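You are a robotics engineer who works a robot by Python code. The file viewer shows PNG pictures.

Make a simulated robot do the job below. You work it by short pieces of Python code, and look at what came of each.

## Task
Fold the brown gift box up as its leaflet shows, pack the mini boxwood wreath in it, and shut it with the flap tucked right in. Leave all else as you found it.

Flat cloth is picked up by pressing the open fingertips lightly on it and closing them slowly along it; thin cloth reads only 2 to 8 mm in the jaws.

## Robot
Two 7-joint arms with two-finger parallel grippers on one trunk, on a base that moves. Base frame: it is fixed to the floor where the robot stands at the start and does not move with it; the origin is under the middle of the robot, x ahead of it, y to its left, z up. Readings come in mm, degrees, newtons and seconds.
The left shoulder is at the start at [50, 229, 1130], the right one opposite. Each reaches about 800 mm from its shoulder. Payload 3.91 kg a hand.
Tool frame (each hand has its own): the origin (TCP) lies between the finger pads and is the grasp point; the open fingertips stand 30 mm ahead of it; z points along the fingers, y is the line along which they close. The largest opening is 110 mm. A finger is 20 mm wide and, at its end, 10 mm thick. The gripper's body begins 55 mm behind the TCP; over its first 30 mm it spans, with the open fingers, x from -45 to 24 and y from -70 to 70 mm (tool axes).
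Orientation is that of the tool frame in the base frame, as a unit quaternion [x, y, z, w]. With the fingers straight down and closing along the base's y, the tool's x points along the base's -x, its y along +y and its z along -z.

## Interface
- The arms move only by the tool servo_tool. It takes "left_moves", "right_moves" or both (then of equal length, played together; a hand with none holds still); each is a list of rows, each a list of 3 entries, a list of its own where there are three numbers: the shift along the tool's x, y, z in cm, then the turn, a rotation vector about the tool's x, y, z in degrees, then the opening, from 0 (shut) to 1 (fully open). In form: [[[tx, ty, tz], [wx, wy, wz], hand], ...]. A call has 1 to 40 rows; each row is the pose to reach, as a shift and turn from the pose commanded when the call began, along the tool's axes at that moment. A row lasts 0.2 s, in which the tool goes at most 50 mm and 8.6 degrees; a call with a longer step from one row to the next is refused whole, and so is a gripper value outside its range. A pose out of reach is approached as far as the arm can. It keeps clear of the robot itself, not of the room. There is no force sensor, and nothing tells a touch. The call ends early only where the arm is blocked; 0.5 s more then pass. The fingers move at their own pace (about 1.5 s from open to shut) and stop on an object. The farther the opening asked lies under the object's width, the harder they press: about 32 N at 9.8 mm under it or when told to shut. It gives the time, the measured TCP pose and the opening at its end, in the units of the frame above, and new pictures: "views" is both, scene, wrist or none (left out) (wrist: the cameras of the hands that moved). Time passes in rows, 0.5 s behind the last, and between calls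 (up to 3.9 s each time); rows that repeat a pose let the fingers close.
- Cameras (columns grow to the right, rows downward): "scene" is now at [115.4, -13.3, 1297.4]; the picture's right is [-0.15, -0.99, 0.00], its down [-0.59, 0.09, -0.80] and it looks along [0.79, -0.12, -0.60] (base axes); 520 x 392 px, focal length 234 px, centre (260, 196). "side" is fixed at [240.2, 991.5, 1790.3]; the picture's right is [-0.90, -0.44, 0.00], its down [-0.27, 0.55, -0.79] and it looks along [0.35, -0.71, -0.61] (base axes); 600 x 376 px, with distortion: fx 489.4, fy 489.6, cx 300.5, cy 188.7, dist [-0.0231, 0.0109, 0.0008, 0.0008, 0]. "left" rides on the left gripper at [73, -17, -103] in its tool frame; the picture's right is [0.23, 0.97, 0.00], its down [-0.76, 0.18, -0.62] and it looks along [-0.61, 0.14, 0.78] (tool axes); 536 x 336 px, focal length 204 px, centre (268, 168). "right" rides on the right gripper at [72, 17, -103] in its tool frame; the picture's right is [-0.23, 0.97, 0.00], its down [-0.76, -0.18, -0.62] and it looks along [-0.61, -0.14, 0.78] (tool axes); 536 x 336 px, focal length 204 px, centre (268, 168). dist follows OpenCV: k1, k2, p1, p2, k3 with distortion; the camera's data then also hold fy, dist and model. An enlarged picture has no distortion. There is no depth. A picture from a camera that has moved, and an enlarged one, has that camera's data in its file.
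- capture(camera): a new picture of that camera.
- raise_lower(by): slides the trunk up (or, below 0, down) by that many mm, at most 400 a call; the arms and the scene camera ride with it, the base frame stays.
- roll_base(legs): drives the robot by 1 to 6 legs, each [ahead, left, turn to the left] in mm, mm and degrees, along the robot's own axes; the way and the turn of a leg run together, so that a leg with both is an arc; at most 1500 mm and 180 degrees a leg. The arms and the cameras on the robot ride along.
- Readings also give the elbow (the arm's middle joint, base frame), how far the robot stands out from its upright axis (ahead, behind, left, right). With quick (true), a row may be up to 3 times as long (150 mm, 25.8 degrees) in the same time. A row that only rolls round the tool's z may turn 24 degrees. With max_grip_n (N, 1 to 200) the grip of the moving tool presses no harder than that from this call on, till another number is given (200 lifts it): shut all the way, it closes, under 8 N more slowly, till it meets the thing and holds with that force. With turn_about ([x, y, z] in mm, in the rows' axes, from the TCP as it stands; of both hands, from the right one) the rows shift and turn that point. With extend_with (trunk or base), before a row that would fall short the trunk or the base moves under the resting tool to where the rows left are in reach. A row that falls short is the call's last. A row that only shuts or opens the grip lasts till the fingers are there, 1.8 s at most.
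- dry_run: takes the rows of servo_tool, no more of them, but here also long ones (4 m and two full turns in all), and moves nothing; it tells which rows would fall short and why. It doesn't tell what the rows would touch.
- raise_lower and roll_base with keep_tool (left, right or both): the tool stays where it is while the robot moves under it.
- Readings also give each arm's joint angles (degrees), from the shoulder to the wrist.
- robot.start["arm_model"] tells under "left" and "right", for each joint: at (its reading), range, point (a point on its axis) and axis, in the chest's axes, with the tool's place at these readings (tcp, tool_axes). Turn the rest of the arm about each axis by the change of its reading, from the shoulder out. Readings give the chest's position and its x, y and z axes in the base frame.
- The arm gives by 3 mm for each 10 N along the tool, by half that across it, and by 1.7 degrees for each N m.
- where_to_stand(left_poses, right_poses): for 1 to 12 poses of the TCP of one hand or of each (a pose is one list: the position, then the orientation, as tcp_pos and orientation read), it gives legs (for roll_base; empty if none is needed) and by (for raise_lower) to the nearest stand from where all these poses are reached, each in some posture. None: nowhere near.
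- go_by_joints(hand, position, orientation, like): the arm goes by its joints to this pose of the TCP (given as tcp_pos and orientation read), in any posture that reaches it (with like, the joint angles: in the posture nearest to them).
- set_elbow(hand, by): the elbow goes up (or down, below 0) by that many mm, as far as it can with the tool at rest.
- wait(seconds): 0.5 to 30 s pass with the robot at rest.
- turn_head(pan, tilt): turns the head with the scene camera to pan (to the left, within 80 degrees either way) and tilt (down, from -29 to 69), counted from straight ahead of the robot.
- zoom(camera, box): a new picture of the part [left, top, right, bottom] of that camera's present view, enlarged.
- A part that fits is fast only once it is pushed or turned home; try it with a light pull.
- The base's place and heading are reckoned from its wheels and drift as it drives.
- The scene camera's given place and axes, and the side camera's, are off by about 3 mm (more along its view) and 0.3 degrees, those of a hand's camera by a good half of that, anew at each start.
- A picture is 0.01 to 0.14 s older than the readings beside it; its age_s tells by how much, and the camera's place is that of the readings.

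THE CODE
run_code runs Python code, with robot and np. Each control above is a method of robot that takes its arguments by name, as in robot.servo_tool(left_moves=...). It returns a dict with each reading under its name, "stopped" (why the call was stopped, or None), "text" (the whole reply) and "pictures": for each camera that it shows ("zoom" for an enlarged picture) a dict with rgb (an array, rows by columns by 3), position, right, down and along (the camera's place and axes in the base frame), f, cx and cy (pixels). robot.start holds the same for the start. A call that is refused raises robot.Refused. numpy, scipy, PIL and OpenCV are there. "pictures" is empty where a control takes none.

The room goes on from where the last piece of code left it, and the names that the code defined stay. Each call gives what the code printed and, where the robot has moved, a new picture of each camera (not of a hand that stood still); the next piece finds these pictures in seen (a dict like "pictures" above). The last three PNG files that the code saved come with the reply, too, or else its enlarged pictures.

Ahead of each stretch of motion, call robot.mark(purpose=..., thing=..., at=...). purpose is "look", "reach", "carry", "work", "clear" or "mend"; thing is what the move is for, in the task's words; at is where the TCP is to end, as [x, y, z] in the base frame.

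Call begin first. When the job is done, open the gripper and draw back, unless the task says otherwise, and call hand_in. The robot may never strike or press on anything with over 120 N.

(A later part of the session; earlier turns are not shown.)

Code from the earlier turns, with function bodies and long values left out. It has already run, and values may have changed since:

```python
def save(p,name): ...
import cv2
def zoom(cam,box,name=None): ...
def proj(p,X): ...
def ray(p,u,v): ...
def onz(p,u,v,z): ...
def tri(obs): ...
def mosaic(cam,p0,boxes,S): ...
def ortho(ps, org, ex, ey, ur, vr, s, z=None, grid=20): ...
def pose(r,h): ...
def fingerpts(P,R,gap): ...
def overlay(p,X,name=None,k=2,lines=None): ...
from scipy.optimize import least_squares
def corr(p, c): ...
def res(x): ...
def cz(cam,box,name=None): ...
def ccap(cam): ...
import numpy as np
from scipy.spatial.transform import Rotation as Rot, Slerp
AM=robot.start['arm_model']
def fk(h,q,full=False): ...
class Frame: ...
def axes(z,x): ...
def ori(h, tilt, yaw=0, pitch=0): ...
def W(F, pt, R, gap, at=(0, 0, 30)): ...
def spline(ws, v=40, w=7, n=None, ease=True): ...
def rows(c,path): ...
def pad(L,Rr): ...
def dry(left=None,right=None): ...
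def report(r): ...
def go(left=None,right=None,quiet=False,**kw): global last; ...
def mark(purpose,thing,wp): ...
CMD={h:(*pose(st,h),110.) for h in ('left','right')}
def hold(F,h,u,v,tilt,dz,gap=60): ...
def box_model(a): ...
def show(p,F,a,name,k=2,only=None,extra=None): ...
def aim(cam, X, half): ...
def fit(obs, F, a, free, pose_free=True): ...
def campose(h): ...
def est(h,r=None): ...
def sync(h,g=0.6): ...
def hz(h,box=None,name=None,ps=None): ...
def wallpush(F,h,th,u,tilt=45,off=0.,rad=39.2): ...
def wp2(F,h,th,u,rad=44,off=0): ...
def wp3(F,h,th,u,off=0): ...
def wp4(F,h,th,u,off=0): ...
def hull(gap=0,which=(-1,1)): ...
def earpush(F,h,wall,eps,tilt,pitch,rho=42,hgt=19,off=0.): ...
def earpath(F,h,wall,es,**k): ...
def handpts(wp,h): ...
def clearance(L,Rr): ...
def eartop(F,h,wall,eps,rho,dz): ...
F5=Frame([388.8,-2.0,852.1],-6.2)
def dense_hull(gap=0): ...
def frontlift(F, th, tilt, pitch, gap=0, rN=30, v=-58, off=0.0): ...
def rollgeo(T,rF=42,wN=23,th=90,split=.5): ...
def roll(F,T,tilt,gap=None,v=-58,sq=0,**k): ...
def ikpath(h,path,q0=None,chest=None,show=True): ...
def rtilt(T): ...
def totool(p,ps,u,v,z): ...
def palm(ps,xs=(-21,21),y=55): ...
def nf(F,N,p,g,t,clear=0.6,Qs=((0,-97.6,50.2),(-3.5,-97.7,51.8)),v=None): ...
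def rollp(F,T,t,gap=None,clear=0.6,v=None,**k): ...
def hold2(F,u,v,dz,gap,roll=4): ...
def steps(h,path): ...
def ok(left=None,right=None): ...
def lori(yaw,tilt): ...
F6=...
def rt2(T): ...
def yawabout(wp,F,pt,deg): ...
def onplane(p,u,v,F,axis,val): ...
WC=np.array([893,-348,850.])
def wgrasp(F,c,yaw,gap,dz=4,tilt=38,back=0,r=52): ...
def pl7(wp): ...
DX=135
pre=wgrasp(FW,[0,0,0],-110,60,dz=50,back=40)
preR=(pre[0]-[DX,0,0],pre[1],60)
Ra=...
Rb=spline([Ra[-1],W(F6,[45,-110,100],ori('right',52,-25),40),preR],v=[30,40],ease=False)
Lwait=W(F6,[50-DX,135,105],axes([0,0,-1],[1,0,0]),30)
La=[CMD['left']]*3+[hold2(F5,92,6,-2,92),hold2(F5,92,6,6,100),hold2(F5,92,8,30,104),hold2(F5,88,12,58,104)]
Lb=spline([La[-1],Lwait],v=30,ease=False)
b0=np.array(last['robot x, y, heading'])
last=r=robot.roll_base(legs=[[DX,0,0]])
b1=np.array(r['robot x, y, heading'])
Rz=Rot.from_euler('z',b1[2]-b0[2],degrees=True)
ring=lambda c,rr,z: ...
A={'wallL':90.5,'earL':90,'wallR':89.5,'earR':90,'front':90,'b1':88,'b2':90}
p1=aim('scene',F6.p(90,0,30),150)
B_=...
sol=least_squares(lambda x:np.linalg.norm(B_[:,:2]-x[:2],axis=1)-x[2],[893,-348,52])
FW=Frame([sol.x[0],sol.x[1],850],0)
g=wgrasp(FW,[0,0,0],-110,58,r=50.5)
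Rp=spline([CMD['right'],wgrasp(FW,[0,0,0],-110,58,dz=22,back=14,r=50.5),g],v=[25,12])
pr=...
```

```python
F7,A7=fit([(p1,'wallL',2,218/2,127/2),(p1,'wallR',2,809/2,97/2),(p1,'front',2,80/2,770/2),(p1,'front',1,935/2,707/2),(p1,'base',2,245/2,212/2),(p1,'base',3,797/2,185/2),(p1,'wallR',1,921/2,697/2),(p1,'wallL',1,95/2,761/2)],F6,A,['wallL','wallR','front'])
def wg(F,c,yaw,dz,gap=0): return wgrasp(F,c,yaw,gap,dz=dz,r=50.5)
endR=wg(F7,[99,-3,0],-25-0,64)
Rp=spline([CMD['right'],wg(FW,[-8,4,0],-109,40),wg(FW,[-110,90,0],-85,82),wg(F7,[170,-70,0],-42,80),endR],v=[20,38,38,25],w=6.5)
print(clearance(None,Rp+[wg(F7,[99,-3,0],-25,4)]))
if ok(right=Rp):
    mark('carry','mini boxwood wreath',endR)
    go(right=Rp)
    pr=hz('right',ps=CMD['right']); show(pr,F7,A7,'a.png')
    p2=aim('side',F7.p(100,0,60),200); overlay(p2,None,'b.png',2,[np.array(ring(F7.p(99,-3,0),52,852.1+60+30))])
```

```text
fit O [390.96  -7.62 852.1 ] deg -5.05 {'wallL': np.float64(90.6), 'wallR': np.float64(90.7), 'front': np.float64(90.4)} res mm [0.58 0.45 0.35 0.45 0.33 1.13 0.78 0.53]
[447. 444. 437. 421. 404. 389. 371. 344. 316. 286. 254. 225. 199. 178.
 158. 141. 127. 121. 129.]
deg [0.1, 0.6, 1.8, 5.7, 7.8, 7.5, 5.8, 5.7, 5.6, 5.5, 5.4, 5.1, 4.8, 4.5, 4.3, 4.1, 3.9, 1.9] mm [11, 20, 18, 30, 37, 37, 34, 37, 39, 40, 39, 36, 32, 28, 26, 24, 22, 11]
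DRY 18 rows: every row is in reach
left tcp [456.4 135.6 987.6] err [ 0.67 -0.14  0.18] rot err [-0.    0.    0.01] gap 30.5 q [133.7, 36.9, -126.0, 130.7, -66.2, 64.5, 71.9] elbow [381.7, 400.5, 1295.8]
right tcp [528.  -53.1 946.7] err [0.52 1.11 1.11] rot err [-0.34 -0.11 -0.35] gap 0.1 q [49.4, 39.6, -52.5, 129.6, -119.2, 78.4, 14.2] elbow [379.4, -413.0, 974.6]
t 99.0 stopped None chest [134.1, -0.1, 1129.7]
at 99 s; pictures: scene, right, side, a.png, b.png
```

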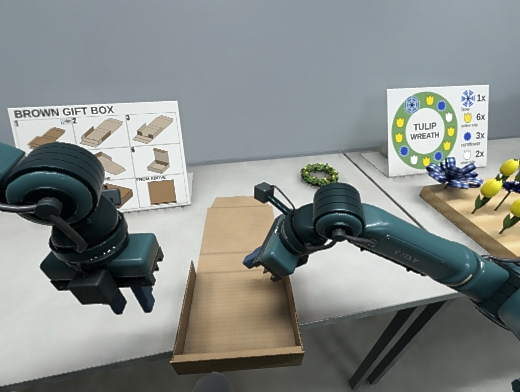

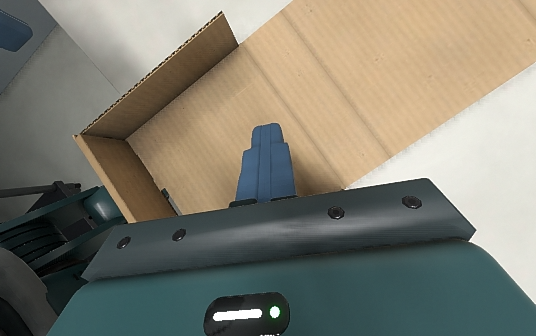

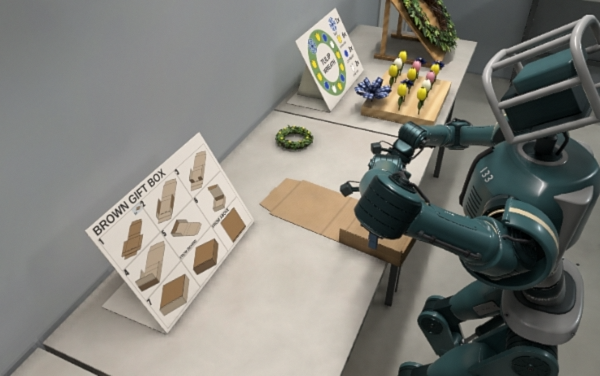

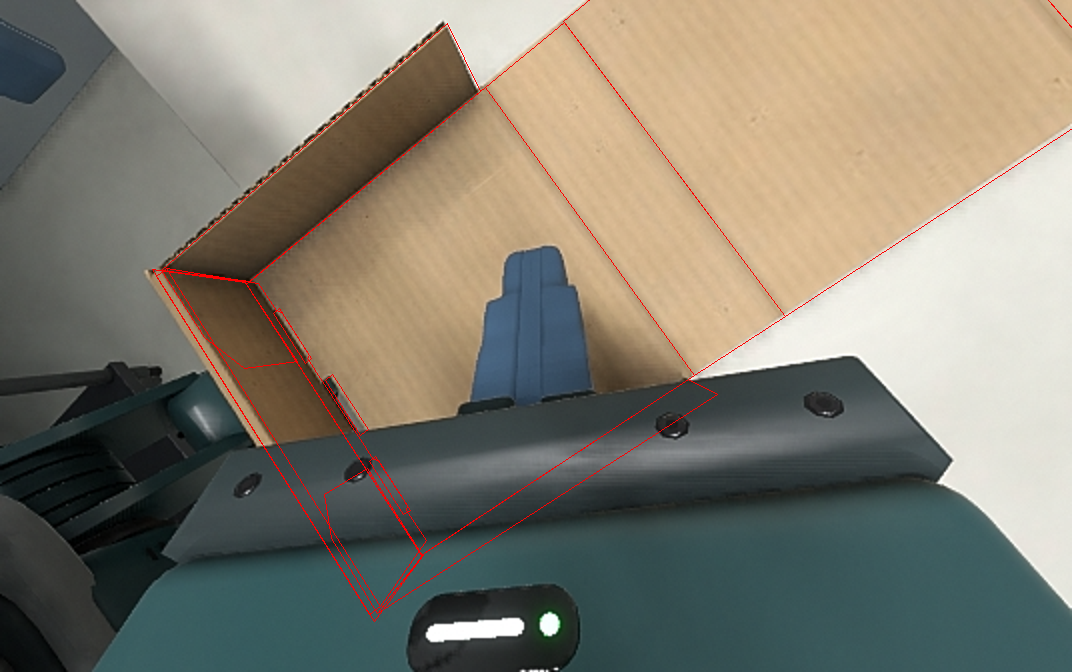

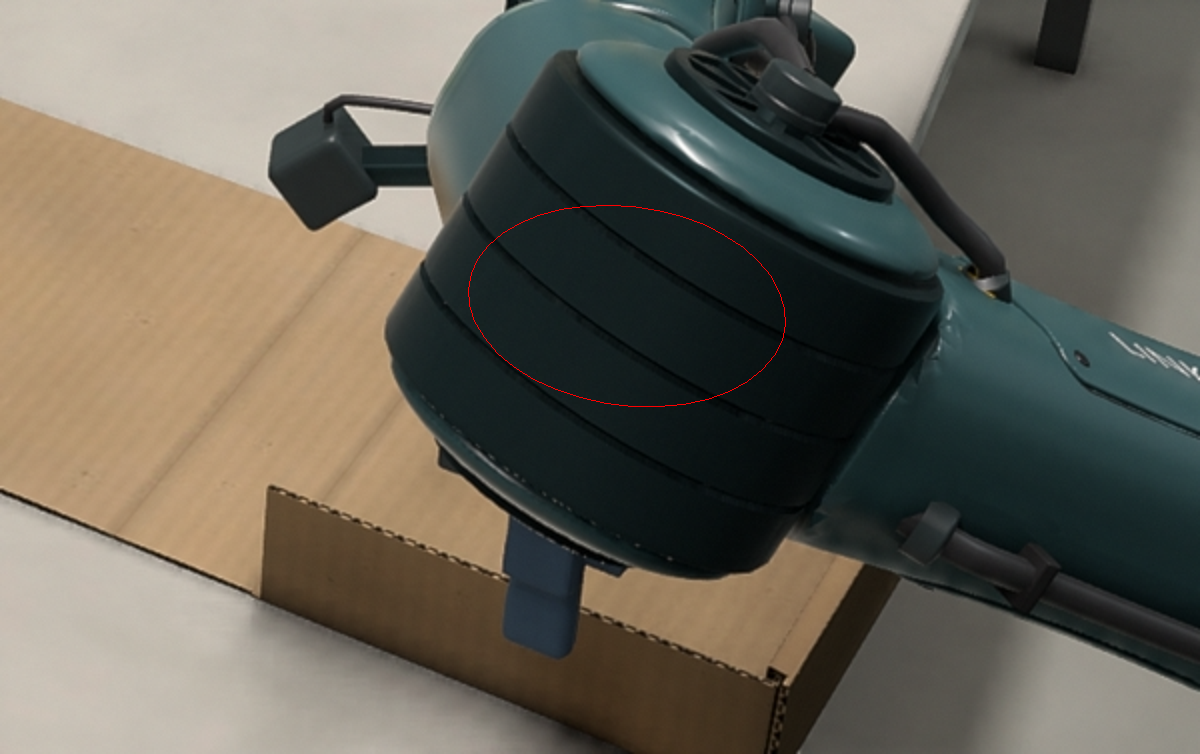

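```python
w1=cz('scene',[285,148,355,200]); overlay(w1,None,'a.png')
w2=cz('side',[245,108,340,168]); overlay(w2,None,'b.png')
def berries(p,z):
    im=np.asarray(p['rgb']).astype(int); m=((im[...,0]>150)&(im[...,1]>140)&(im[...,2]<90)&(im[...,0]>im[...,1]-12)).astype(np.uint8)
    n,lab,stt,c=cv2.connectedComponentsWithStats(m); c=c[1:][stt[1:,4]>max(12,0.3*stt[1:,4].max())]
    return np.array([onz(p,u+.5,v+.5,z) for u,v in c])
for p in (w1,w2):
    B_=berries(p,880); sol=least_squares(lambda x:np.linalg.norm(B_[:,:2]-x[:2],axis=1)-x[2],[910,-340,52],loss='soft_l1'); print(len(B_),sol.x,sol.fun)
```

```text
9 [ 917.56 -335.29   52.1 ] [-0.09 -0.06  0.29 -0.08 -0.01  0.04 -0.3   0.08  0.12]
9 [ 919.45 -335.2    52.14] [ 0.21 -0.24  0.15 -0.1   0.04 -0.06 -0.4   0.02  0.37]
at 99 s; pictures: a.png, b.png
```

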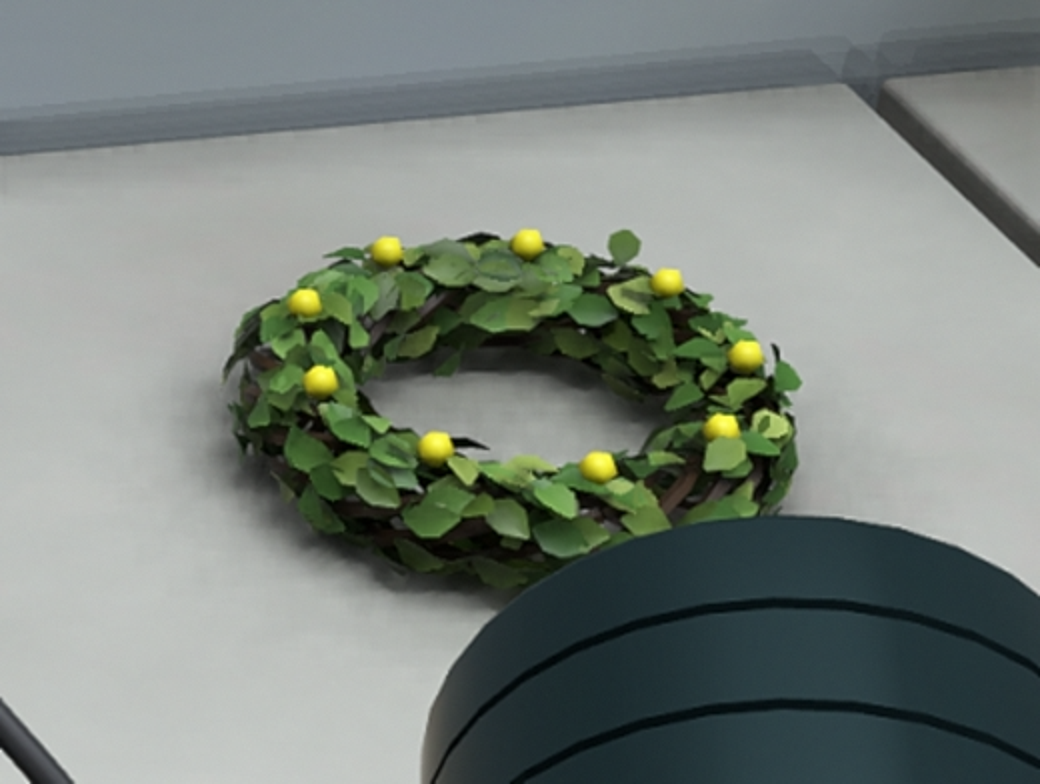

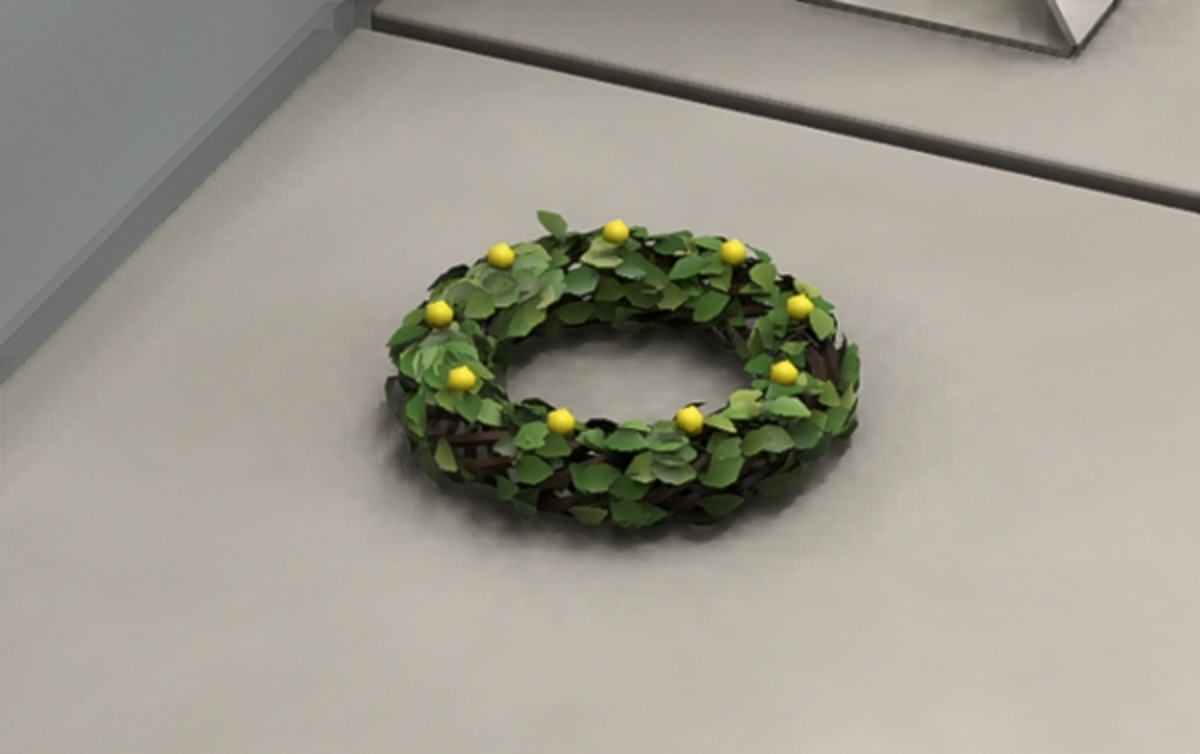

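```python
def ikat(h,path,base,q0=None,every=1):
    Rz=Rot.from_euler('z',-base[2],degrees=True); o=np.array([base[0],base[1],0])
    pp=[(Rz.apply(a[0]-o),Rz*a[1],a[2]) for a in path]
    q=np.array(q0 if q0 is not None else last[h+'_joint angles'],float); rg=np.array(AM[h]['range'])
    for i,wp in enumerate(pp):
        qp=q.copy(); Pt=wp[0]-[0,0,1129.7]
        def rs(x):
            P,R=fk(h,x); return np.concatenate([(P-Pt),np.degrees((R*wp[1].inv()).as_rotvec())*3,(x-qp)*0.03*np.array([1.5,1.5,1.5,1,1,1,1])])
        s=least_squares(rs,np.clip(q,rg[:,0]+2.01,rg[:,1]-2.01),bounds=(rg[:,0]+2,rg[:,1]-2),max_nfev=30); q=s.x
        if i%every==0 or i==len(pp)-1: print(i,np.round(q),'err %.1f'%np.linalg.norm(s.fun[:6]),'elbow',np.round(Rz.inv().apply(fk(h,q,True)[2][3])+o+[0,0,1129.7]))
    return q
def wg2(F,c,yaw,dz,gap=0,tilt=18,back=0,r=50.5):
    R=ori('right',tilt,yaw,0); a=np.radians(yaw)
    wp=W(F,np.array(c,float)+[r*np.cos(a),r*np.sin(a),0],R,gap,at=(0,0,19))
    low=(wp[0]+wp[1].apply([-9.5,0,30]))[2]
    return (wp[0]+[0,0,F.O[2]+dz-low]-wp[1].apply([0,0,back]),wp[1],gap)
FW=Frame([918,-335,850],0); base=(157,4,17.6)
F8=Frame(F7.O+[85,0,0],F7.deg)
def lidpinch(F,back,lam,gap=0,s=125,v=-52):
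    H=np.array([181+53.3*np.cos(np.radians(back)),-1+53.3*np.sin(np.radians(back))]); q=H+s*np.array([np.cos(np.radians(lam)),np.sin(np.radians(lam))])
    return W(F,[q[0],v,q[1]],ori('right',90,0,lam-90),gap)
lidp=W(F7,[352,-52,102],ori('right',90,0,-83),30)
for yw in (-135,-120):
    print('R',yw)
    p=spline([CMD['right'],wg2(FW,[0,0,0],yw,60),wg2(FW,[0,0,0],yw,1.5),wg2(FW,[0,0,0],yw,70),wg2(F7,[99,-3,0],-40,70),wg2(F7,[99,-3,0],-40,1.5)])
    q=ikat('right',p,base,every=5)
p=spline([p[-1],wg2(F7,[99,-3,0],-40,70),lidp,lidpinch(F8,90,90),lidpinch(F8,85,168)])
ikat('right',p,base,q0=q,every=5)
print('L')
Lpin=W(F7,[55,96.5,20],axes([0,0,-1],[1,0,0]),2)
Lup=W(F7,[48,96.5,76],Rot.from_euler('y',-12,degrees=True)*axes([0,0,-1],[1,0,0]),2)
ikat('left',spline([Lpin,Lup,W(F8,[55,96.5,20],axes([0,0,-1],[1,0,0]),2),W(F8,[215,40,255],ori('left',70,-20),0),W(F8,[130,40,210],ori('left',70,-20),0),W(F8,[-5,30,70],ori('left',60),0)]),base,every=4);
```

```text
R -135
0 [  39.   73.  -44.  142. -111.   65.   25.] err 18.2 elbow [ 437. -454. 1057.]
5 [  40.   80.  -40.  125. -114.   70.   47.] err 0.0 elbow [ 418. -471. 1088.]
10 [  49.   67.  -39.   96. -120.   87.   54.] err 0.0 elbow [ 464. -433. 1055.]
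15 [  61.   55.  -40.   66. -131.   93.   53.] err 0.0 elbow [ 513. -381. 1052.]
20 [  69.   48.  -41.   47. -137.   92.   50.] err 0.0 elbow [ 541. -345. 1066.]
25 [  69.   47.  -42.   46. -137.   91.   50.] err 0.0 elbow [ 541. -344. 1065.]
30 [  60.   57.  -40.   73. -128.   97.   54.] err 0.0 elbow [ 507. -390. 1053.]
35 [  49.   69.  -40.  114. -113.   94.   52.] err 0.0 elbow [ 457. -440. 1061.]
40 [  49.   61.  -44.  139. -110.   98.   48.] err 0.0 elbow [ 479. -412. 1036.]
45 [  48.   52.  -48.  142. -113.  102.   47.] err 5.8 elbow [ 497. -375. 1004.]
47 [  40.   55.  -53.  142. -126.   94.   45.] err 0.0 elbow [ 474. -391.  989.]
R -120
0 [  40.   73.  -44.  142. -111.   64.   25.] err 16.6 elbow [ 435. -456. 1061.]
5 [  42.   80.  -41.  119. -110.   69.   38.] err 0.0 elbow [ 418. -471. 1090.]
10 [  53.   65.  -40.   85. -118.   85.   40.] err 0.0 elbow [ 474. -425. 1057.]
15 [  66.   52.  -42.   54. -130.   88.   35.] err 0.0 elbow [ 526. -368. 1063.]
20 [  67.   48.  -43.   42. -132.   82.   33.] err 0.0 elbow [ 537. -347. 1057.]
25 [  69.   51.  -42.   50. -131.   89.   34.] err 0.0 elbow [ 533. -360. 1070.]
30 [  53.   67.  -42.   95. -115.   92.   42.] err 0.0 elbow [ 469. -431. 1062.]
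35 [  49.   69.  -43.  130. -108.   92.   45.] err 0.0 elbow [ 458. -440. 1060.]
40 [  52.   53.  -48.  142. -109.  102.   49.] err 4.9 elbow [ 503. -377. 1020.]
44 [  41.   55.  -54.  142. -125.   93.   46.] err 0.0 elbow [ 475. -393.  994.]
0 [  44.   54.  -52.  142. -121.   96.   46.] err 3.2 elbow [ 484. -386.  998.]
5 [  46.   60.  -41.  140. -106.   91.   44.] err 0.0 elbow [ 477. -409. 1023.]
10 [ 32.  74. -34. 117. -70.  55.  17.] err 0.0 elbow [ 424. -461. 1057.]
15 [ 26.  63. -30.  89. -33.  57.  -7.] err 0.0 elbow [ 432. -434. 1002.]
20 [ 25.  58. -28.  81. -25.  61. -14.] err 0.0 elbow [ 437. -417.  980.]
25 [ 20.  61. -22.  90. -25.  57. -37.] err 0.0 elbow [ 422. -432.  987.]
30 [ 11.  65. -13. 103. -26.  51. -67.] err 0.0 elbow [ 400. -453. 1003.]
35 [ -2.  67.  -2. 112. -28.  46. -90.] err 0.0 elbow [ 375. -466. 1007.]
40 [ -15.   61.    8.  119.  -35.   46. -114.] err 0.0 elbow [ 339. -465.  982.]
45 [ -25.   50.   12.  123.  -44.   49. -145.] err 0.0 elbow [ 286. -448.  944.]
48 [ -29.   44.   12.  123.  -48.   52. -164.] err 0.0 elbow [ 255. -435.  928.]
L
0 [ 121.    5. -119.  121.  -77.   53.   82.] err 0.0 elbow [ 391.  328. 1281.]
4 [ 119.    5. -119.  113.  -75.   56.   75.] err 0.0 elbow [ 395.  330. 1273.]
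8 [ 111.    1. -119.   91.  -67.   61.   55.] err 0.0 elbow [ 419.  315. 1229.]
12 [ 109.    4. -116.   85.  -65.   58.   35.] err 0.0 elbow [ 417.  331. 1223.]
16 [ 105.   10. -107.   79.  -56.   55.    0.] err 0.0 elbow [ 412.  360. 1201.]
20 [ 97.   8. -95.  61. -39.  65. -44.] err 0.0 elbow [ 421.  354. 1163.]
24 [ 94.  -8. -88.  25. -27.  91. -77.] err 0.0 elbow [ 444.  269. 1150.]
28 [ 95. -17. -86.   8. -22. 102. -90.] err 21.5 elbow [ 445.  223. 1155.]
32 [ 93. -17. -86.   8. -22. 108. -93.] err 1.9 elbow [ 445.  221. 1148.]
36 [ 86.  18. -90.  78. -26.  71. -83.] err 0.0 elbow [ 400.  399. 1110.]
40 [  84.   32. -100.  110.  -43.   39.  -69.] err 0.0 elbow [ 348.  462. 1098.]
41 [  84.   34. -102.  113.  -47.   34.  -65.] err 0.0 elbow [ 343.  466. 1099.]
at 99 s; pictures: none, as the robot has not moved
```

```python
base=(154.5,2.5,14.6)
p=spline([wg2(FW,[0,0,0],-125,60),wg2(FW,[0,0,0],-125,1.5),wg2(FW,[0,0,0],-125,70),wg2(F7,[99,-3,0],5,65),wg2(F7,[99,-3,0],5,1.5)])
q=ikat('right',p,base,q0=[61,55,-40,66,-131,93,53],every=5)
bnow=np.array([134.4,-0.3,-0.2])
def premove(wp):
    Rz=Rot.from_euler('z',bnow[2]-base[2],degrees=True)
    return (np.append(bnow[:2],0)+Rz.apply(wp[0]-np.array([base[0],base[1],0])),Rz*wp[1],wp[2])
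pre=wg2(FW,[-8,0,0],-125,52,gap=56,back=10); preR=premove(pre); print(pre[0],preR[0])
Rp=spline([CMD['right'],preR],v=42)
ok(right=Rp)
for a in Rp[::2]: print(np.round(a[0]+a[1].apply([0,0,30])))
```

```text
0 [  72.   41.  -43.   37. -137.   84.   37.] err 0.1 elbow [ 537. -334. 1067.]
5 [  75.   42.  -43.   39. -137.   88.   36.] err 0.0 elbow [ 538. -337. 1080.]
10 [  63.   52.  -42.   68. -128.   93.   37.] err 0.0 elbow [ 502. -386. 1052.]
15 [  54.   61.  -41.   98. -113.   92.   27.] err 0.0 elbow [ 463. -427. 1045.]
20 [  52.   60.  -43.  117. -104.   91.    8.] err 0.0 elbow [ 463. -423. 1036.]
25 [  54.   49.  -48.  126. -101.   96.   -2.] err 0.0 elbow [ 492. -379. 1014.]
30 [  53.   45.  -51.  128. -103.   96.   -4.] err 0.0 elbow [ 499. -358. 1001.]
32 [  47.   46.  -55.  126. -110.   89.   -7.] err 0.0 elbow [ 483. -368.  984.]
[ 873.69 -371.23  942.98] [ 734.27 -545.34  942.98]
deg [3.0, 6.2, 6.5, 6.8, 7.0, 7.2, 7.4, 7.5, 7.5, 7.5, 7.4, 7.2, 7.0, 6.8, 6.5, 6.2, 3.0] mm [17, 33, 33, 33, 33, 33, 33, 33, 33, 33, 33, 33, 33, 33, 33, 33, 17]
DRY 17 rows: every row is in reach
[544. -54. 922.]
[ 572. -118.  921.]
[ 599. -182.  920.]
[ 625. -247.  919.]
[ 651. -312.  918.]
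[ 676. -377.  917.]
[ 699. -442.  916.]
[ 723. -505.  915.]
[ 740. -552.  914.]
at 99 s; pictures: scene, side
```

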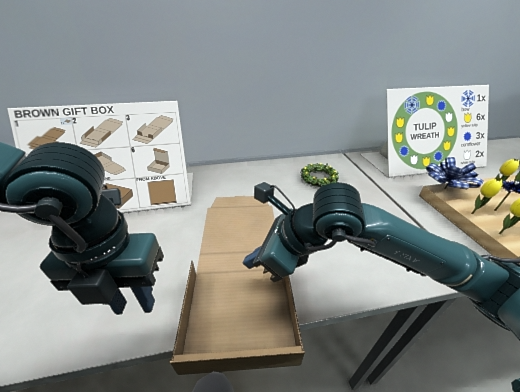

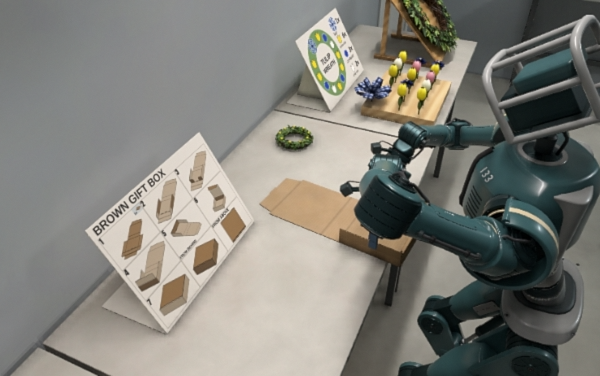

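```python
c0=np.array(last['chest position']); C0=Rot.from_matrix(np.array(last['chest axes']).T)
robot.mark(purpose='mend',thing='mini boxwood wreath',at=[round(float(a),1) for a in pre[0]])
last=r=robot.roll_base(legs=[[20,0,15]])
print(r['robot x, y, heading'],r['chest position'],r['chest axes'],r['stopped'])
c1=np.array(r['chest position']); C1=Rot.from_matrix(np.array(r['chest axes']).T); D=C1*C0.inv()
for h in CMD:
    c=CMD[h]; CMD[h]=(c1+D.apply(c[0]-c0),D*c[1],c[2])
report(r); sync('left',0.8); sync('right',0.8)
pre=wg2(FW,[-6,0,0],-125,50,gap=56,back=8)
Rp=spline([CMD['right'],wg2(FW,[-190,170,0],-80,72,gap=35,tilt=27),pre],v=44)
if r['stopped'] is None and ok(right=Rp):
    mark('mend','mini boxwood wreath',pre)
    go(right=Rp); sync('right',0.6)
    pr=hz('right',[110,0,430,200],ps=CMD['right']); B_=berries(pr,880)
    sol=least_squares(lambda x:np.linalg.norm(B_[:,:2]-x[:2],axis=1)-x[2],[918,-335,52],loss='soft_l1'); print(len(B_),sol.x,sol.fun)
    overlay(pr,None,'a.png',2,[np.array(ring(sol.x,52,880)),np.array(ring(sol.x,65,865)),np.array(ring(sol.x,36,865))])
```

```text
[150.9, 2.7, 14.5] [153.8, 2.8, 1128.4] [[0.9687, 0.2483, -0.0001], [-0.2483, 0.9687, 0.0002], [0.0001, -0.0002, 1.0]] None
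left tcp [430.9 214.  986.5] err [-0.1  -1.06  0.39] rot err [ 0.03 -0.09  0.03] gap 30.5 q [133.7, 36.9, -126.0, 130.7, -66.2, 64.5, 71.9] elbow [288.1, 455.6, 1295.9]
right tcp [546.8  49.3 947.1] err [-1.34  0.08  2.85] rot err [-0.21 -0.08 -0.17] gap 0.1 q [49.4, 39.5, -52.6, 129.6, -119.3, 78.4, 14.3] elbow [496.5, -336.0, 975.5]
t 100.4 stopped None chest [153.8, 2.8, 1128.4]
sync left [ 0.03 -0.15  0.41] [ 0.03 -0.09  0.03]
sync right [-0.94 -0.04  2.  ] [-0.21 -0.08 -0.17]
deg [3.8, 7.5, 7.4, 7.2, 7.0, 6.9, 6.7, 6.6, 6.5, 6.4, 6.6, 6.7, 6.9, 7.0, 7.1, 7.2, 3.6] mm [18, 35, 35, 35, 34, 34, 34, 34, 33, 33, 33, 33, 33, 33, 32, 32, 16]
DRY 17 rows: every row is in reach
left tcp [430.8 214.3 986.5] err [-0.22 -0.64  0.07] rot err [ 0.01 -0.02  0.01] gap 30.5 q [133.7, 36.9, -126.0, 130.7, -66.2, 64.5, 71.9] elbow [291.1, 451.1, 1297.5]
right tcp [ 875.7 -371.6  940.2] err [-0.5  -0.02  1.12] rot err [-0.06  0.16 -0.02] gap 56.1 q [72.4, 42.8, -43.4, 41.9, -136.3, 87.8, 38.4] elbow [532.7, -343.7, 1071.4]
t 104.6 stopped None chest [153.8, 3.0, 1128.4]
sync right [-0.28 -0.44  1.57] [-0.06  0.16 -0.02]
6 [ 915.94 -335.42   52.56] [-0.11  0.01  0.09  0.06 -0.03 -0.02]
at 105 s; pictures: scene, right, left, side, a.png
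```

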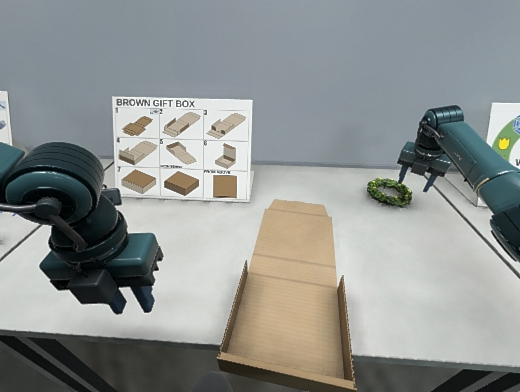

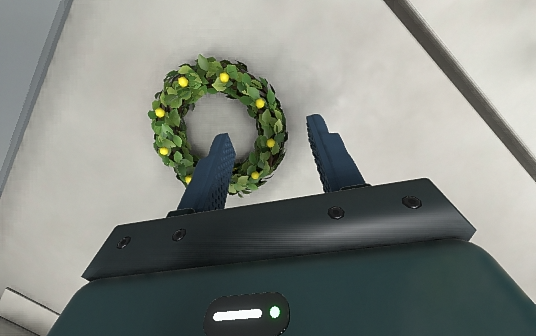

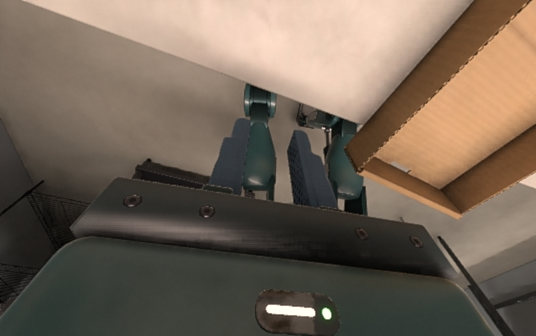

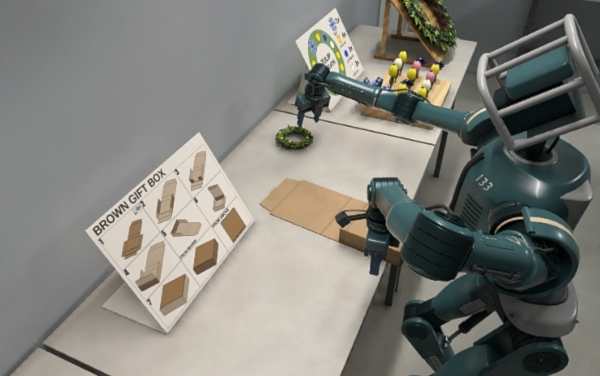

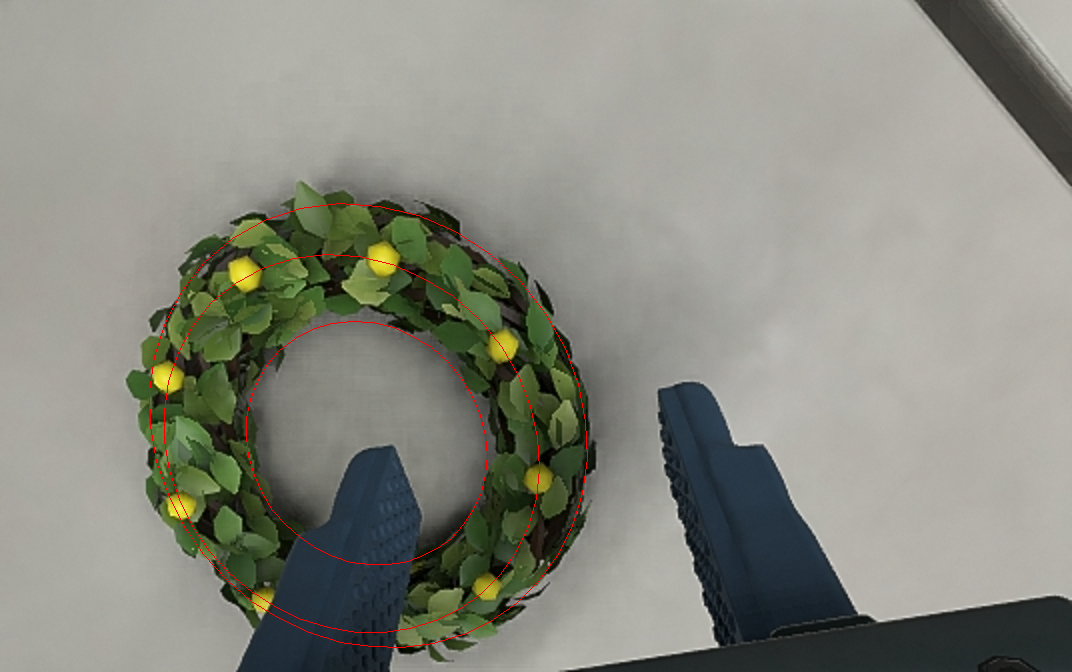

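```python
FW=Frame([916,-335.4,850],0)
g=wg2(FW,[0,0,0],-125,0.5,gap=56,r=51.5)
Rp=spline([CMD['right'],wg2(FW,[0,0,0],-125,20,gap=56,back=5,r=51.5),g],v=[20,10])
if ok(right=Rp):
    mark('mend','mini boxwood wreath',g)
    go(right=Rp)
    go(right=[(g[0],g[1],0)]*2,max_grip_n=25)
    pr=hz('right',[110,20,430,220]); overlay(pr,None,'a.png')
    up=wg2(FW,[0,0,0],-125,22,r=51.5)
    mark('carry','mini boxwood wreath',up)
    go(right=spline([CMD['right'],up],v=8))
    pr=hz('right',[110,20,430,220]); overlay(pr,None,'b.png')
    overlay(aim('side',FW.p(0,0,30),130),None,'c.png')
```

```text
deg [0.0, 0.1, 0.0, 0.0, 0.0, 0.0] mm [10, 17, 12, 10, 7, 2]
DRY 6 rows: every row is in reach
left tcp [430.8 214.3 986.5] err [-0.22 -0.64  0.07] rot err [ 0.01 -0.02  0.01] gap 30.5 q [133.7, 36.9, -126.0, 130.7, -66.2, 64.5, 71.9] elbow [288.8, 453.3, 1299.4]
right tcp [ 881.4 -374.   881.8] err [-0.25  0.22 -0.17] rot err [-0.1   0.05 -0.02] gap 56.1 q [68.9, 40.2, -44.2, 35.2, -136.0, 79.5, 37.2] elbow [535.0, -333.8, 1055.2]
t 106.3 stopped None chest [153.8, 3.0, 1128.4]
left tcp [430.8 214.3 986.5] err [-0.22 -0.64  0.07] rot err [ 0.01 -0.02  0.01] gap 30.5 q [133.7, 36.9, -126.0, 130.7, -66.2, 64.5, 71.9] elbow [288.5, 451.9, 1297.8]
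right tcp [ 881.5 -374.   881.9] err [-0.15  0.22 -0.07] rot err [-0.1   0.05 -0.02] gap 33.5 q [68.9, 40.2, -44.2, 35.2, -136.0, 79.5, 37.2] elbow [535.0, -333.8, 1055.2]
t 107.6 stopped None chest [153.8, 3.0, 1128.4]
left tcp [430.9 214.3 986.5] err [-0.12 -0.64  0.07] rot err [ 0.01 -0.02  0.01] gap 30.5 q [133.7, 36.9, -126.0, 130.7, -66.2, 64.5, 71.9] elbow [288.5, 451.9, 1297.8]
right tcp [ 880.3 -373.4  904. ] err [-1.35  0.82  0.53] rot err [-0.1   0.05 -0.02] gap 33.5 q [70.6, 41.0, -44.4, 37.0, -135.9, 82.2, 37.5] elbow [532.2, -335.3, 1063.5]
t 108.8 stopped None chest [153.9, 3.0, 1128.4]
at 109 s; pictures: scene, right, side, a.png, b.png, c.png
```

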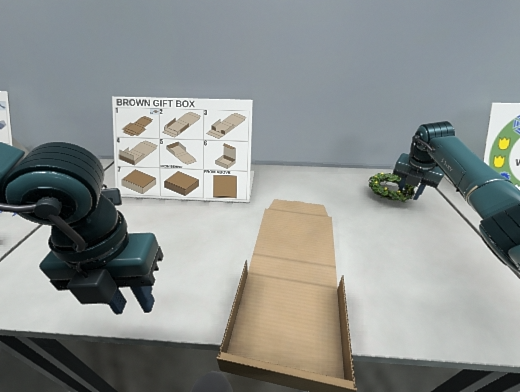

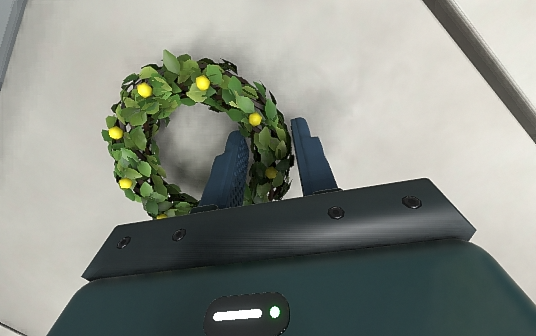

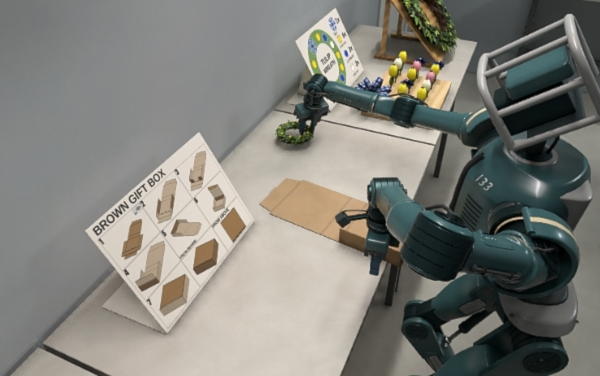

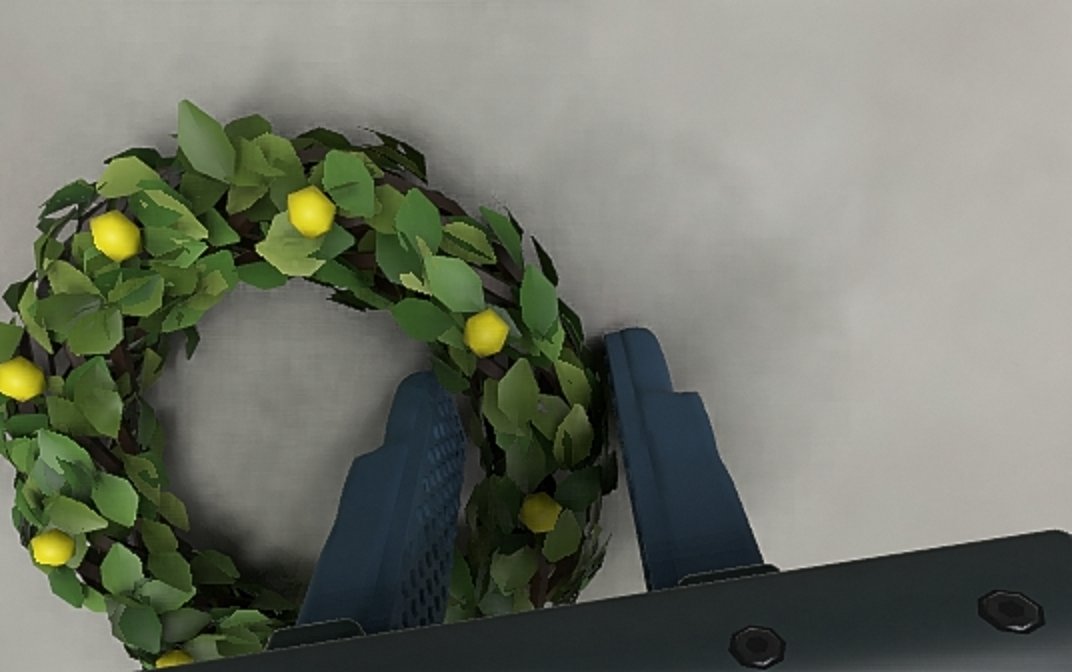

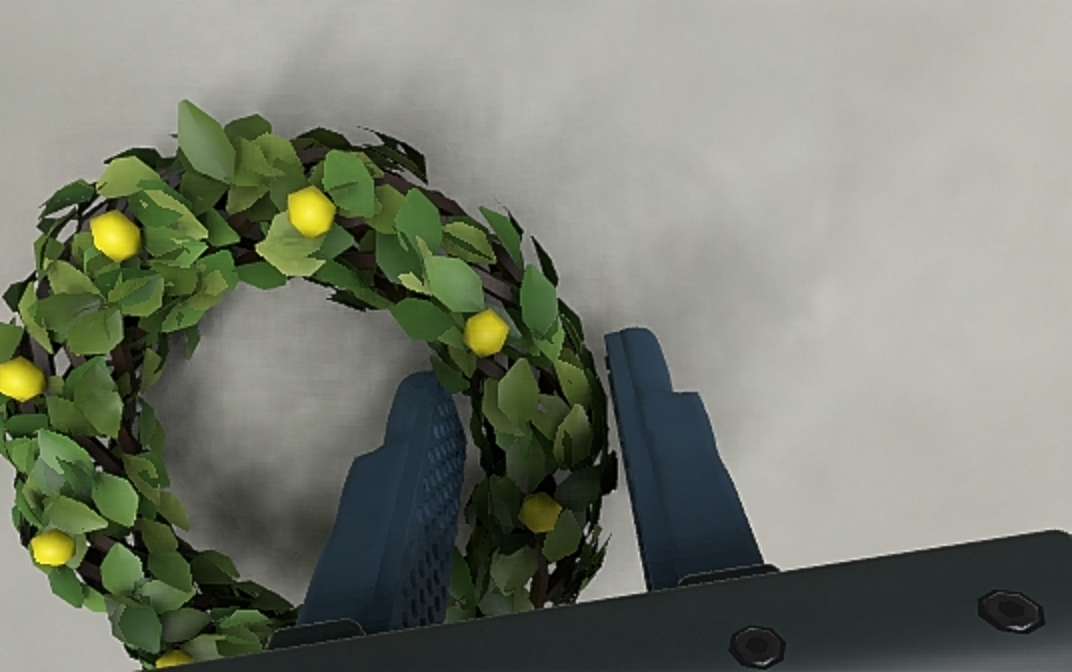

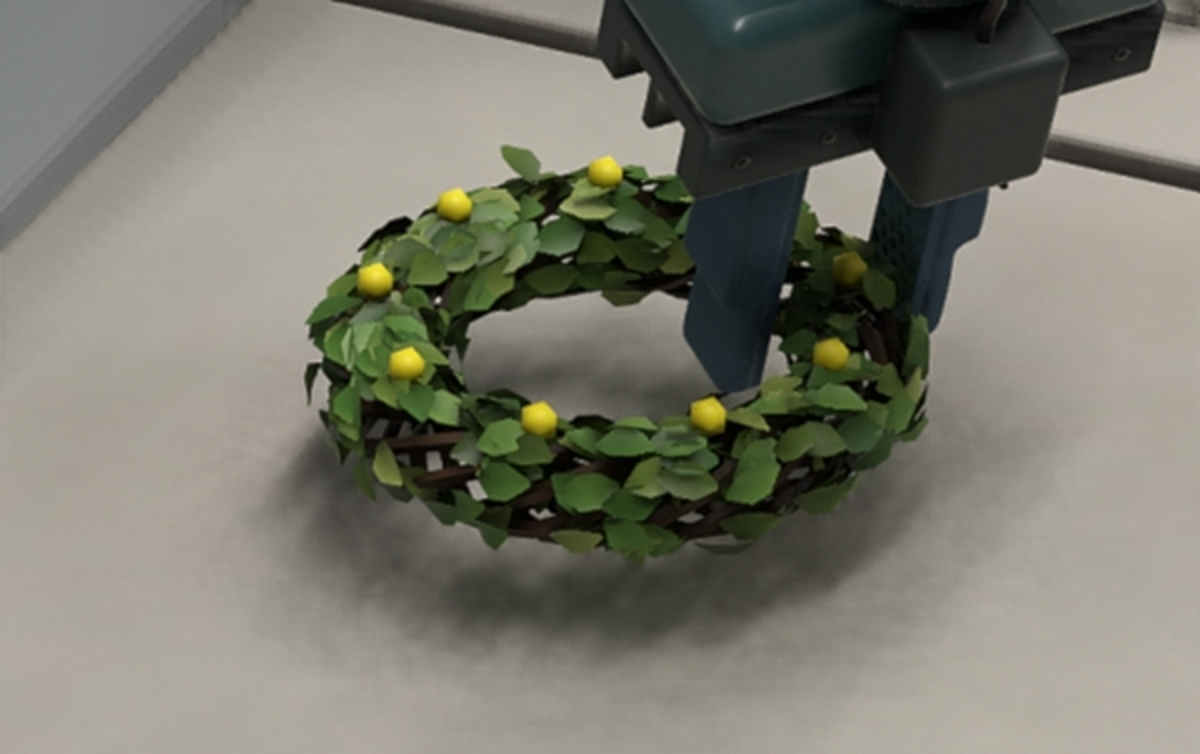

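```python
p1=aim('scene',F7.p(90,0,30),165); show(p1,F7,A7,'a.png')
def wg3(F,c,yaw,dz,gap=0): return wg2(F,c,yaw,dz,gap,r=51.5)
endR=wg3(F7,[99,-3,0],0,62)
Rp=spline([CMD['right'],wg3(FW,[-25,15,0],-118,52),wg3(FW,[-170,130,0],-72,78),wg3(F7,[160,-60,0],-18,74),endR],v=[16,30,30,22],w=5.5)
print(clearance(None,Rp))
if ok(right=Rp):
    mark('carry','mini boxwood wreath',endR)
    go(right=Rp); sync('right',0.5)
    pr=hz('right',ps=CMD['right']); show(pr,F7,A7,'b.png')
```

```text
[565. 557. 548. 537. 526. 514. 502. 491. 474. 457. 440. 424. 407. 387.
 363. 339. 317. 296. 276. 258. 233. 207. 182. 158. 146.]
deg [1.3, 2.9, 3.3, 4.1, 4.8, 5.4, 5.9, 6.1, 6.1, 6.0, 5.6, 5.2, 5.4, 5.6, 5.7, 5.8, 5.7, 5.6, 5.3, 4.9, 4.5, 4.4, 4.2, 4.1, 2.0] mm [9, 17, 14, 14, 16, 17, 18, 19, 20, 21, 21, 21, 23, 25, 26, 27, 27, 26, 25, 24, 22, 22, 22, 22, 11]
DRY 25 rows: every row is in reach
left tcp [430.9 214.2 986.5] err [-0.12 -0.74  0.07] rot err [ 0.01 -0.02  0.01] gap 30.5 q [133.6, 36.8, -126.1, 130.7, -66.4, 64.4, 72.0] elbow [289.2, 450.9, 1299.8]
right tcp [540.5 -29.6 946. ] err [0.4  0.11 0.43] rot err [ 0.17  0.07 -0.11] gap 33.5 q [52.7, 44.3, -48.2, 128.7, -103.5, 97.8, 1.1] elbow [496.4, -359.0, 999.7]
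t 114.4 stopped None chest [154.0, 0.9, 1130.3]
sync right [ 0.15 -0.63  0.7 ] [ 0.17  0.07 -0.11]
at 114 s; pictures: scene, right, side, a.png, b.png
```

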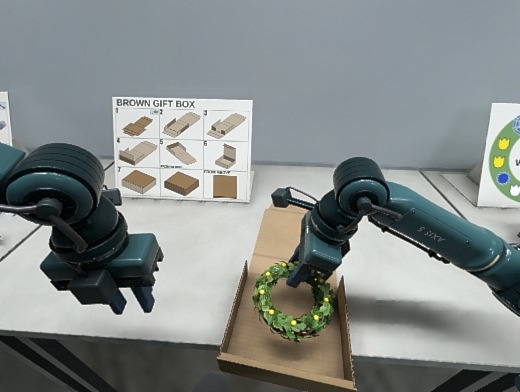

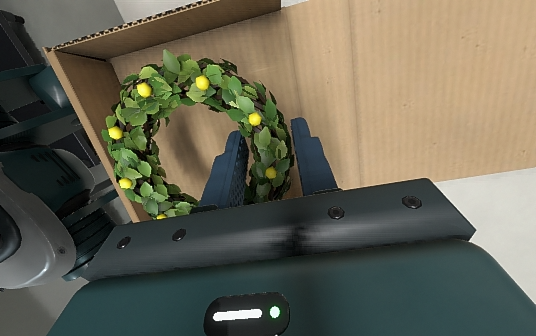

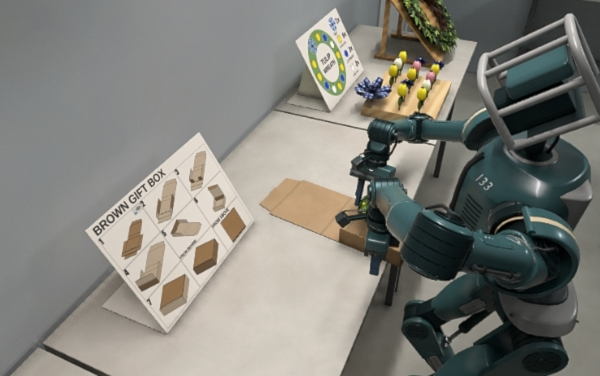

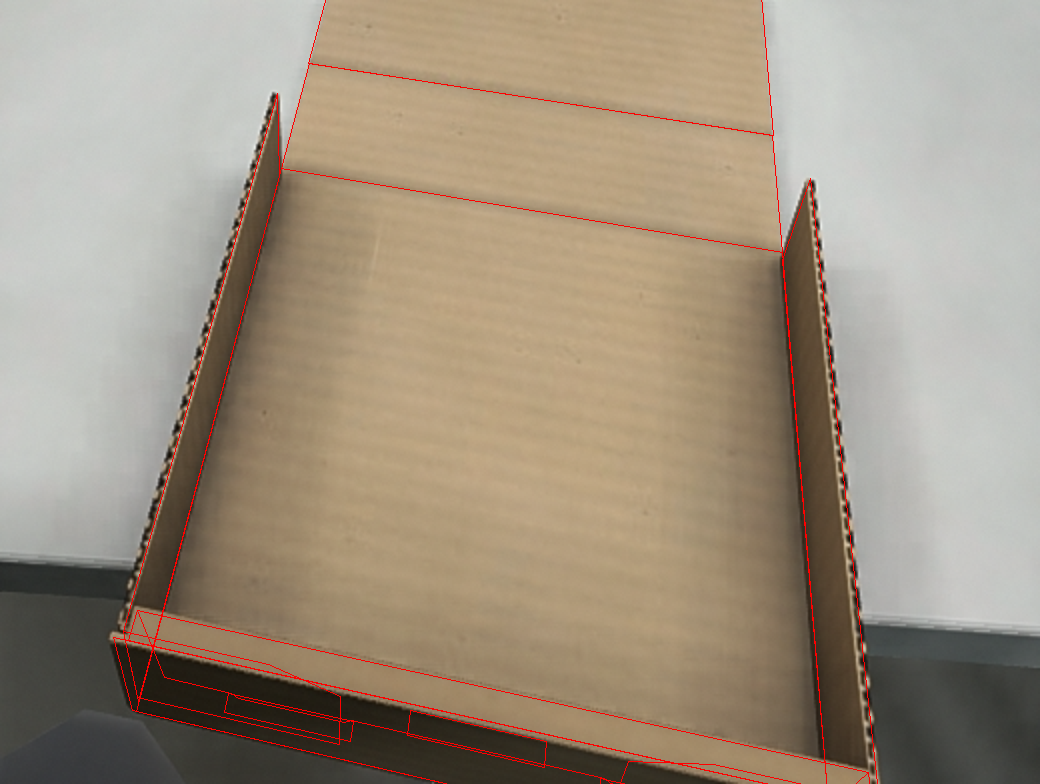

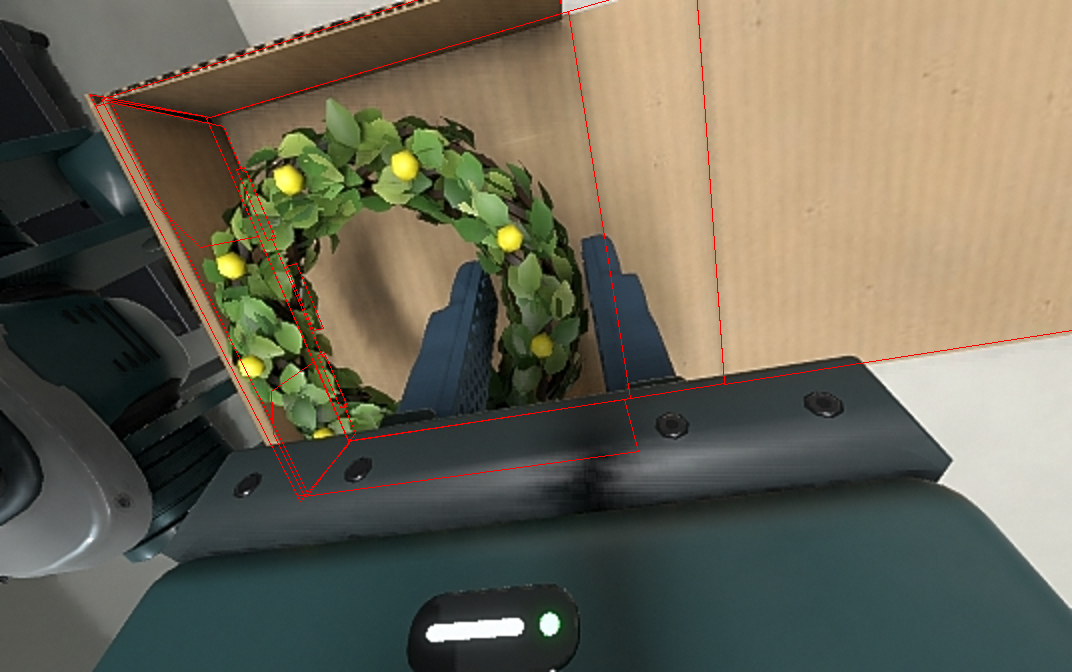

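```python
endR=wg3(F7,[100,-3,0],0,0.8)
Rp=spline([CMD['right'],wg3(F7,[100,-3,0],0,14),endR],v=[18,7])
mark('carry','mini boxwood wreath',endR)
go(right=Rp)
RD=axes([0,0,-1],[1,0,0])
Ra=[wg3(F7,[100,-3,0],0,0.8,42),wg3(F7,[100,-3,0],0,1,50),wg3(F7,[100,-3,0],0,6,50),wg3(F7,[100,-3,0],0,24,50),wg3(F7,[100,-3,0],0,50,50)]
preR=W(F7,[378,-135,95],ori('right',90,0,-80),50,at=(0,0,30))
Rb=spline([Ra[-1],W(F7,[200,-70,92],ori('right',42,0,-22),50),W(F7,[300,-128,102],ori('right',72,0,-56),50),preR],v=30,w=7.5,ease=False)
preL=W(F7,[60,96.5,62],RD,22)
Lp=[CMD['left']]*4+spline([CMD['left'],W(F7,[52,125,92],Rot.from_euler('z',4,degrees=True)*RD,24),preL],v=18)
print(clearance(Lp,Ra+Rb)); print(np.round([handpts(a,'right')[:,2].min() for a in Ra+Rb]))
if ok(left=Lp,right=Ra+Rb):
    mark('clear','mini boxwood wreath',Ra[-1])
    go(left=Lp[:5],right=Ra,quiet=True,max_grip_n=200)
    mark('reach','brown gift box: lid',preR)
    go(left=Lp[5:],right=Rb); sync('left',0.6); sync('right',0.6)
    pl=hz('left',[100,20,440,230],ps=CMD['left']); show(pl,F7,A7,'a.png')
    p1=aim('scene',F7.p(110,0,30),190); show(p1,F7,A7,'b.png')
```

```text
left tcp [430.7 214.4 986.6] err [-0.32 -0.54  0.17] rot err [ 0.01 -0.02  0.01] gap 30.5 q [133.6, 36.9, -126.1, 130.7, -66.4, 64.4, 72.0] elbow [289.2, 450.9, 1299.8]
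right tcp [540.7 -29.3 886.2] err [-0.39  0.5   1.83] rot err [-0.   -0.11  0.03] gap 33.5 q [45.2, 45.8, -52.8, 127.0, -112.4, 90.4, -3.1] elbow [475.6, -369.8, 979.1]
t 115.8 stopped None chest [153.8, 1.0, 1130.3]
[153. 153. 152. 149. 137. 160. 184. 193. 193. 194. 199. 205. 213. 227.
 244. 260. 273. 285. 298. 312.]
[853. 853. 858. 876. 902. 910. 917. 923. 926. 926. 925. 925. 924. 923.
 914. 907. 900. 893. 887. 883.]
deg [0.0, 0.0, 0.0, 0.0, 0.8, 1.6, 1.6, 1.6, 1.6, 1.6, 1.6, 1.6, 1.6, 0.8] mm [0, 0, 0, 0, 10, 19, 18, 17, 16, 15, 14, 15, 18, 9]
deg [0.0, 0.0, 0.0, 0.0, 0.0, 7.6, 7.4, 7.2, 6.9, 6.6, 7.0, 7.4, 7.5, 7.5, 7.2, 6.8, 6.8, 7.1, 7.3, 7.5] mm [0, 0, 5, 18, 26, 26, 25, 23, 21, 20, 20, 20, 20, 19, 18, 17, 17, 17, 17, 18]
DRY 20 rows: every row is in reach
left tcp [458.7  83.3 945.2] err [-0.52  0.08  1.1 ] rot err [0.12 0.22 0.12] gap 22.5 q [122.9, 9.2, -118.1, 117.9, -67.3, 57.9, 74.5] elbow [393.4, 334.6, 1289.5]
right tcp [ 752.2 -204.6  947.6] err [-0.77  0.66  0.5 ] rot err [ 0.08 -0.23  0.34] gap 49.7 q [32.6, 51.3, -22.9, 61.7, -34.8, 79.8, -12.4] elbow [438.0, -406.5, 971.2]
t 121.5 stopped None chest [153.9, 2.0, 1128.3]
sync left [-1.36  0.06  0.95] [0.12 0.22 0.12]
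sync right [-1.28  0.03  0.31] [ 0.08 -0.23  0.34]
at 121 s; pictures: scene, right, left, side, a.png, b.png
```

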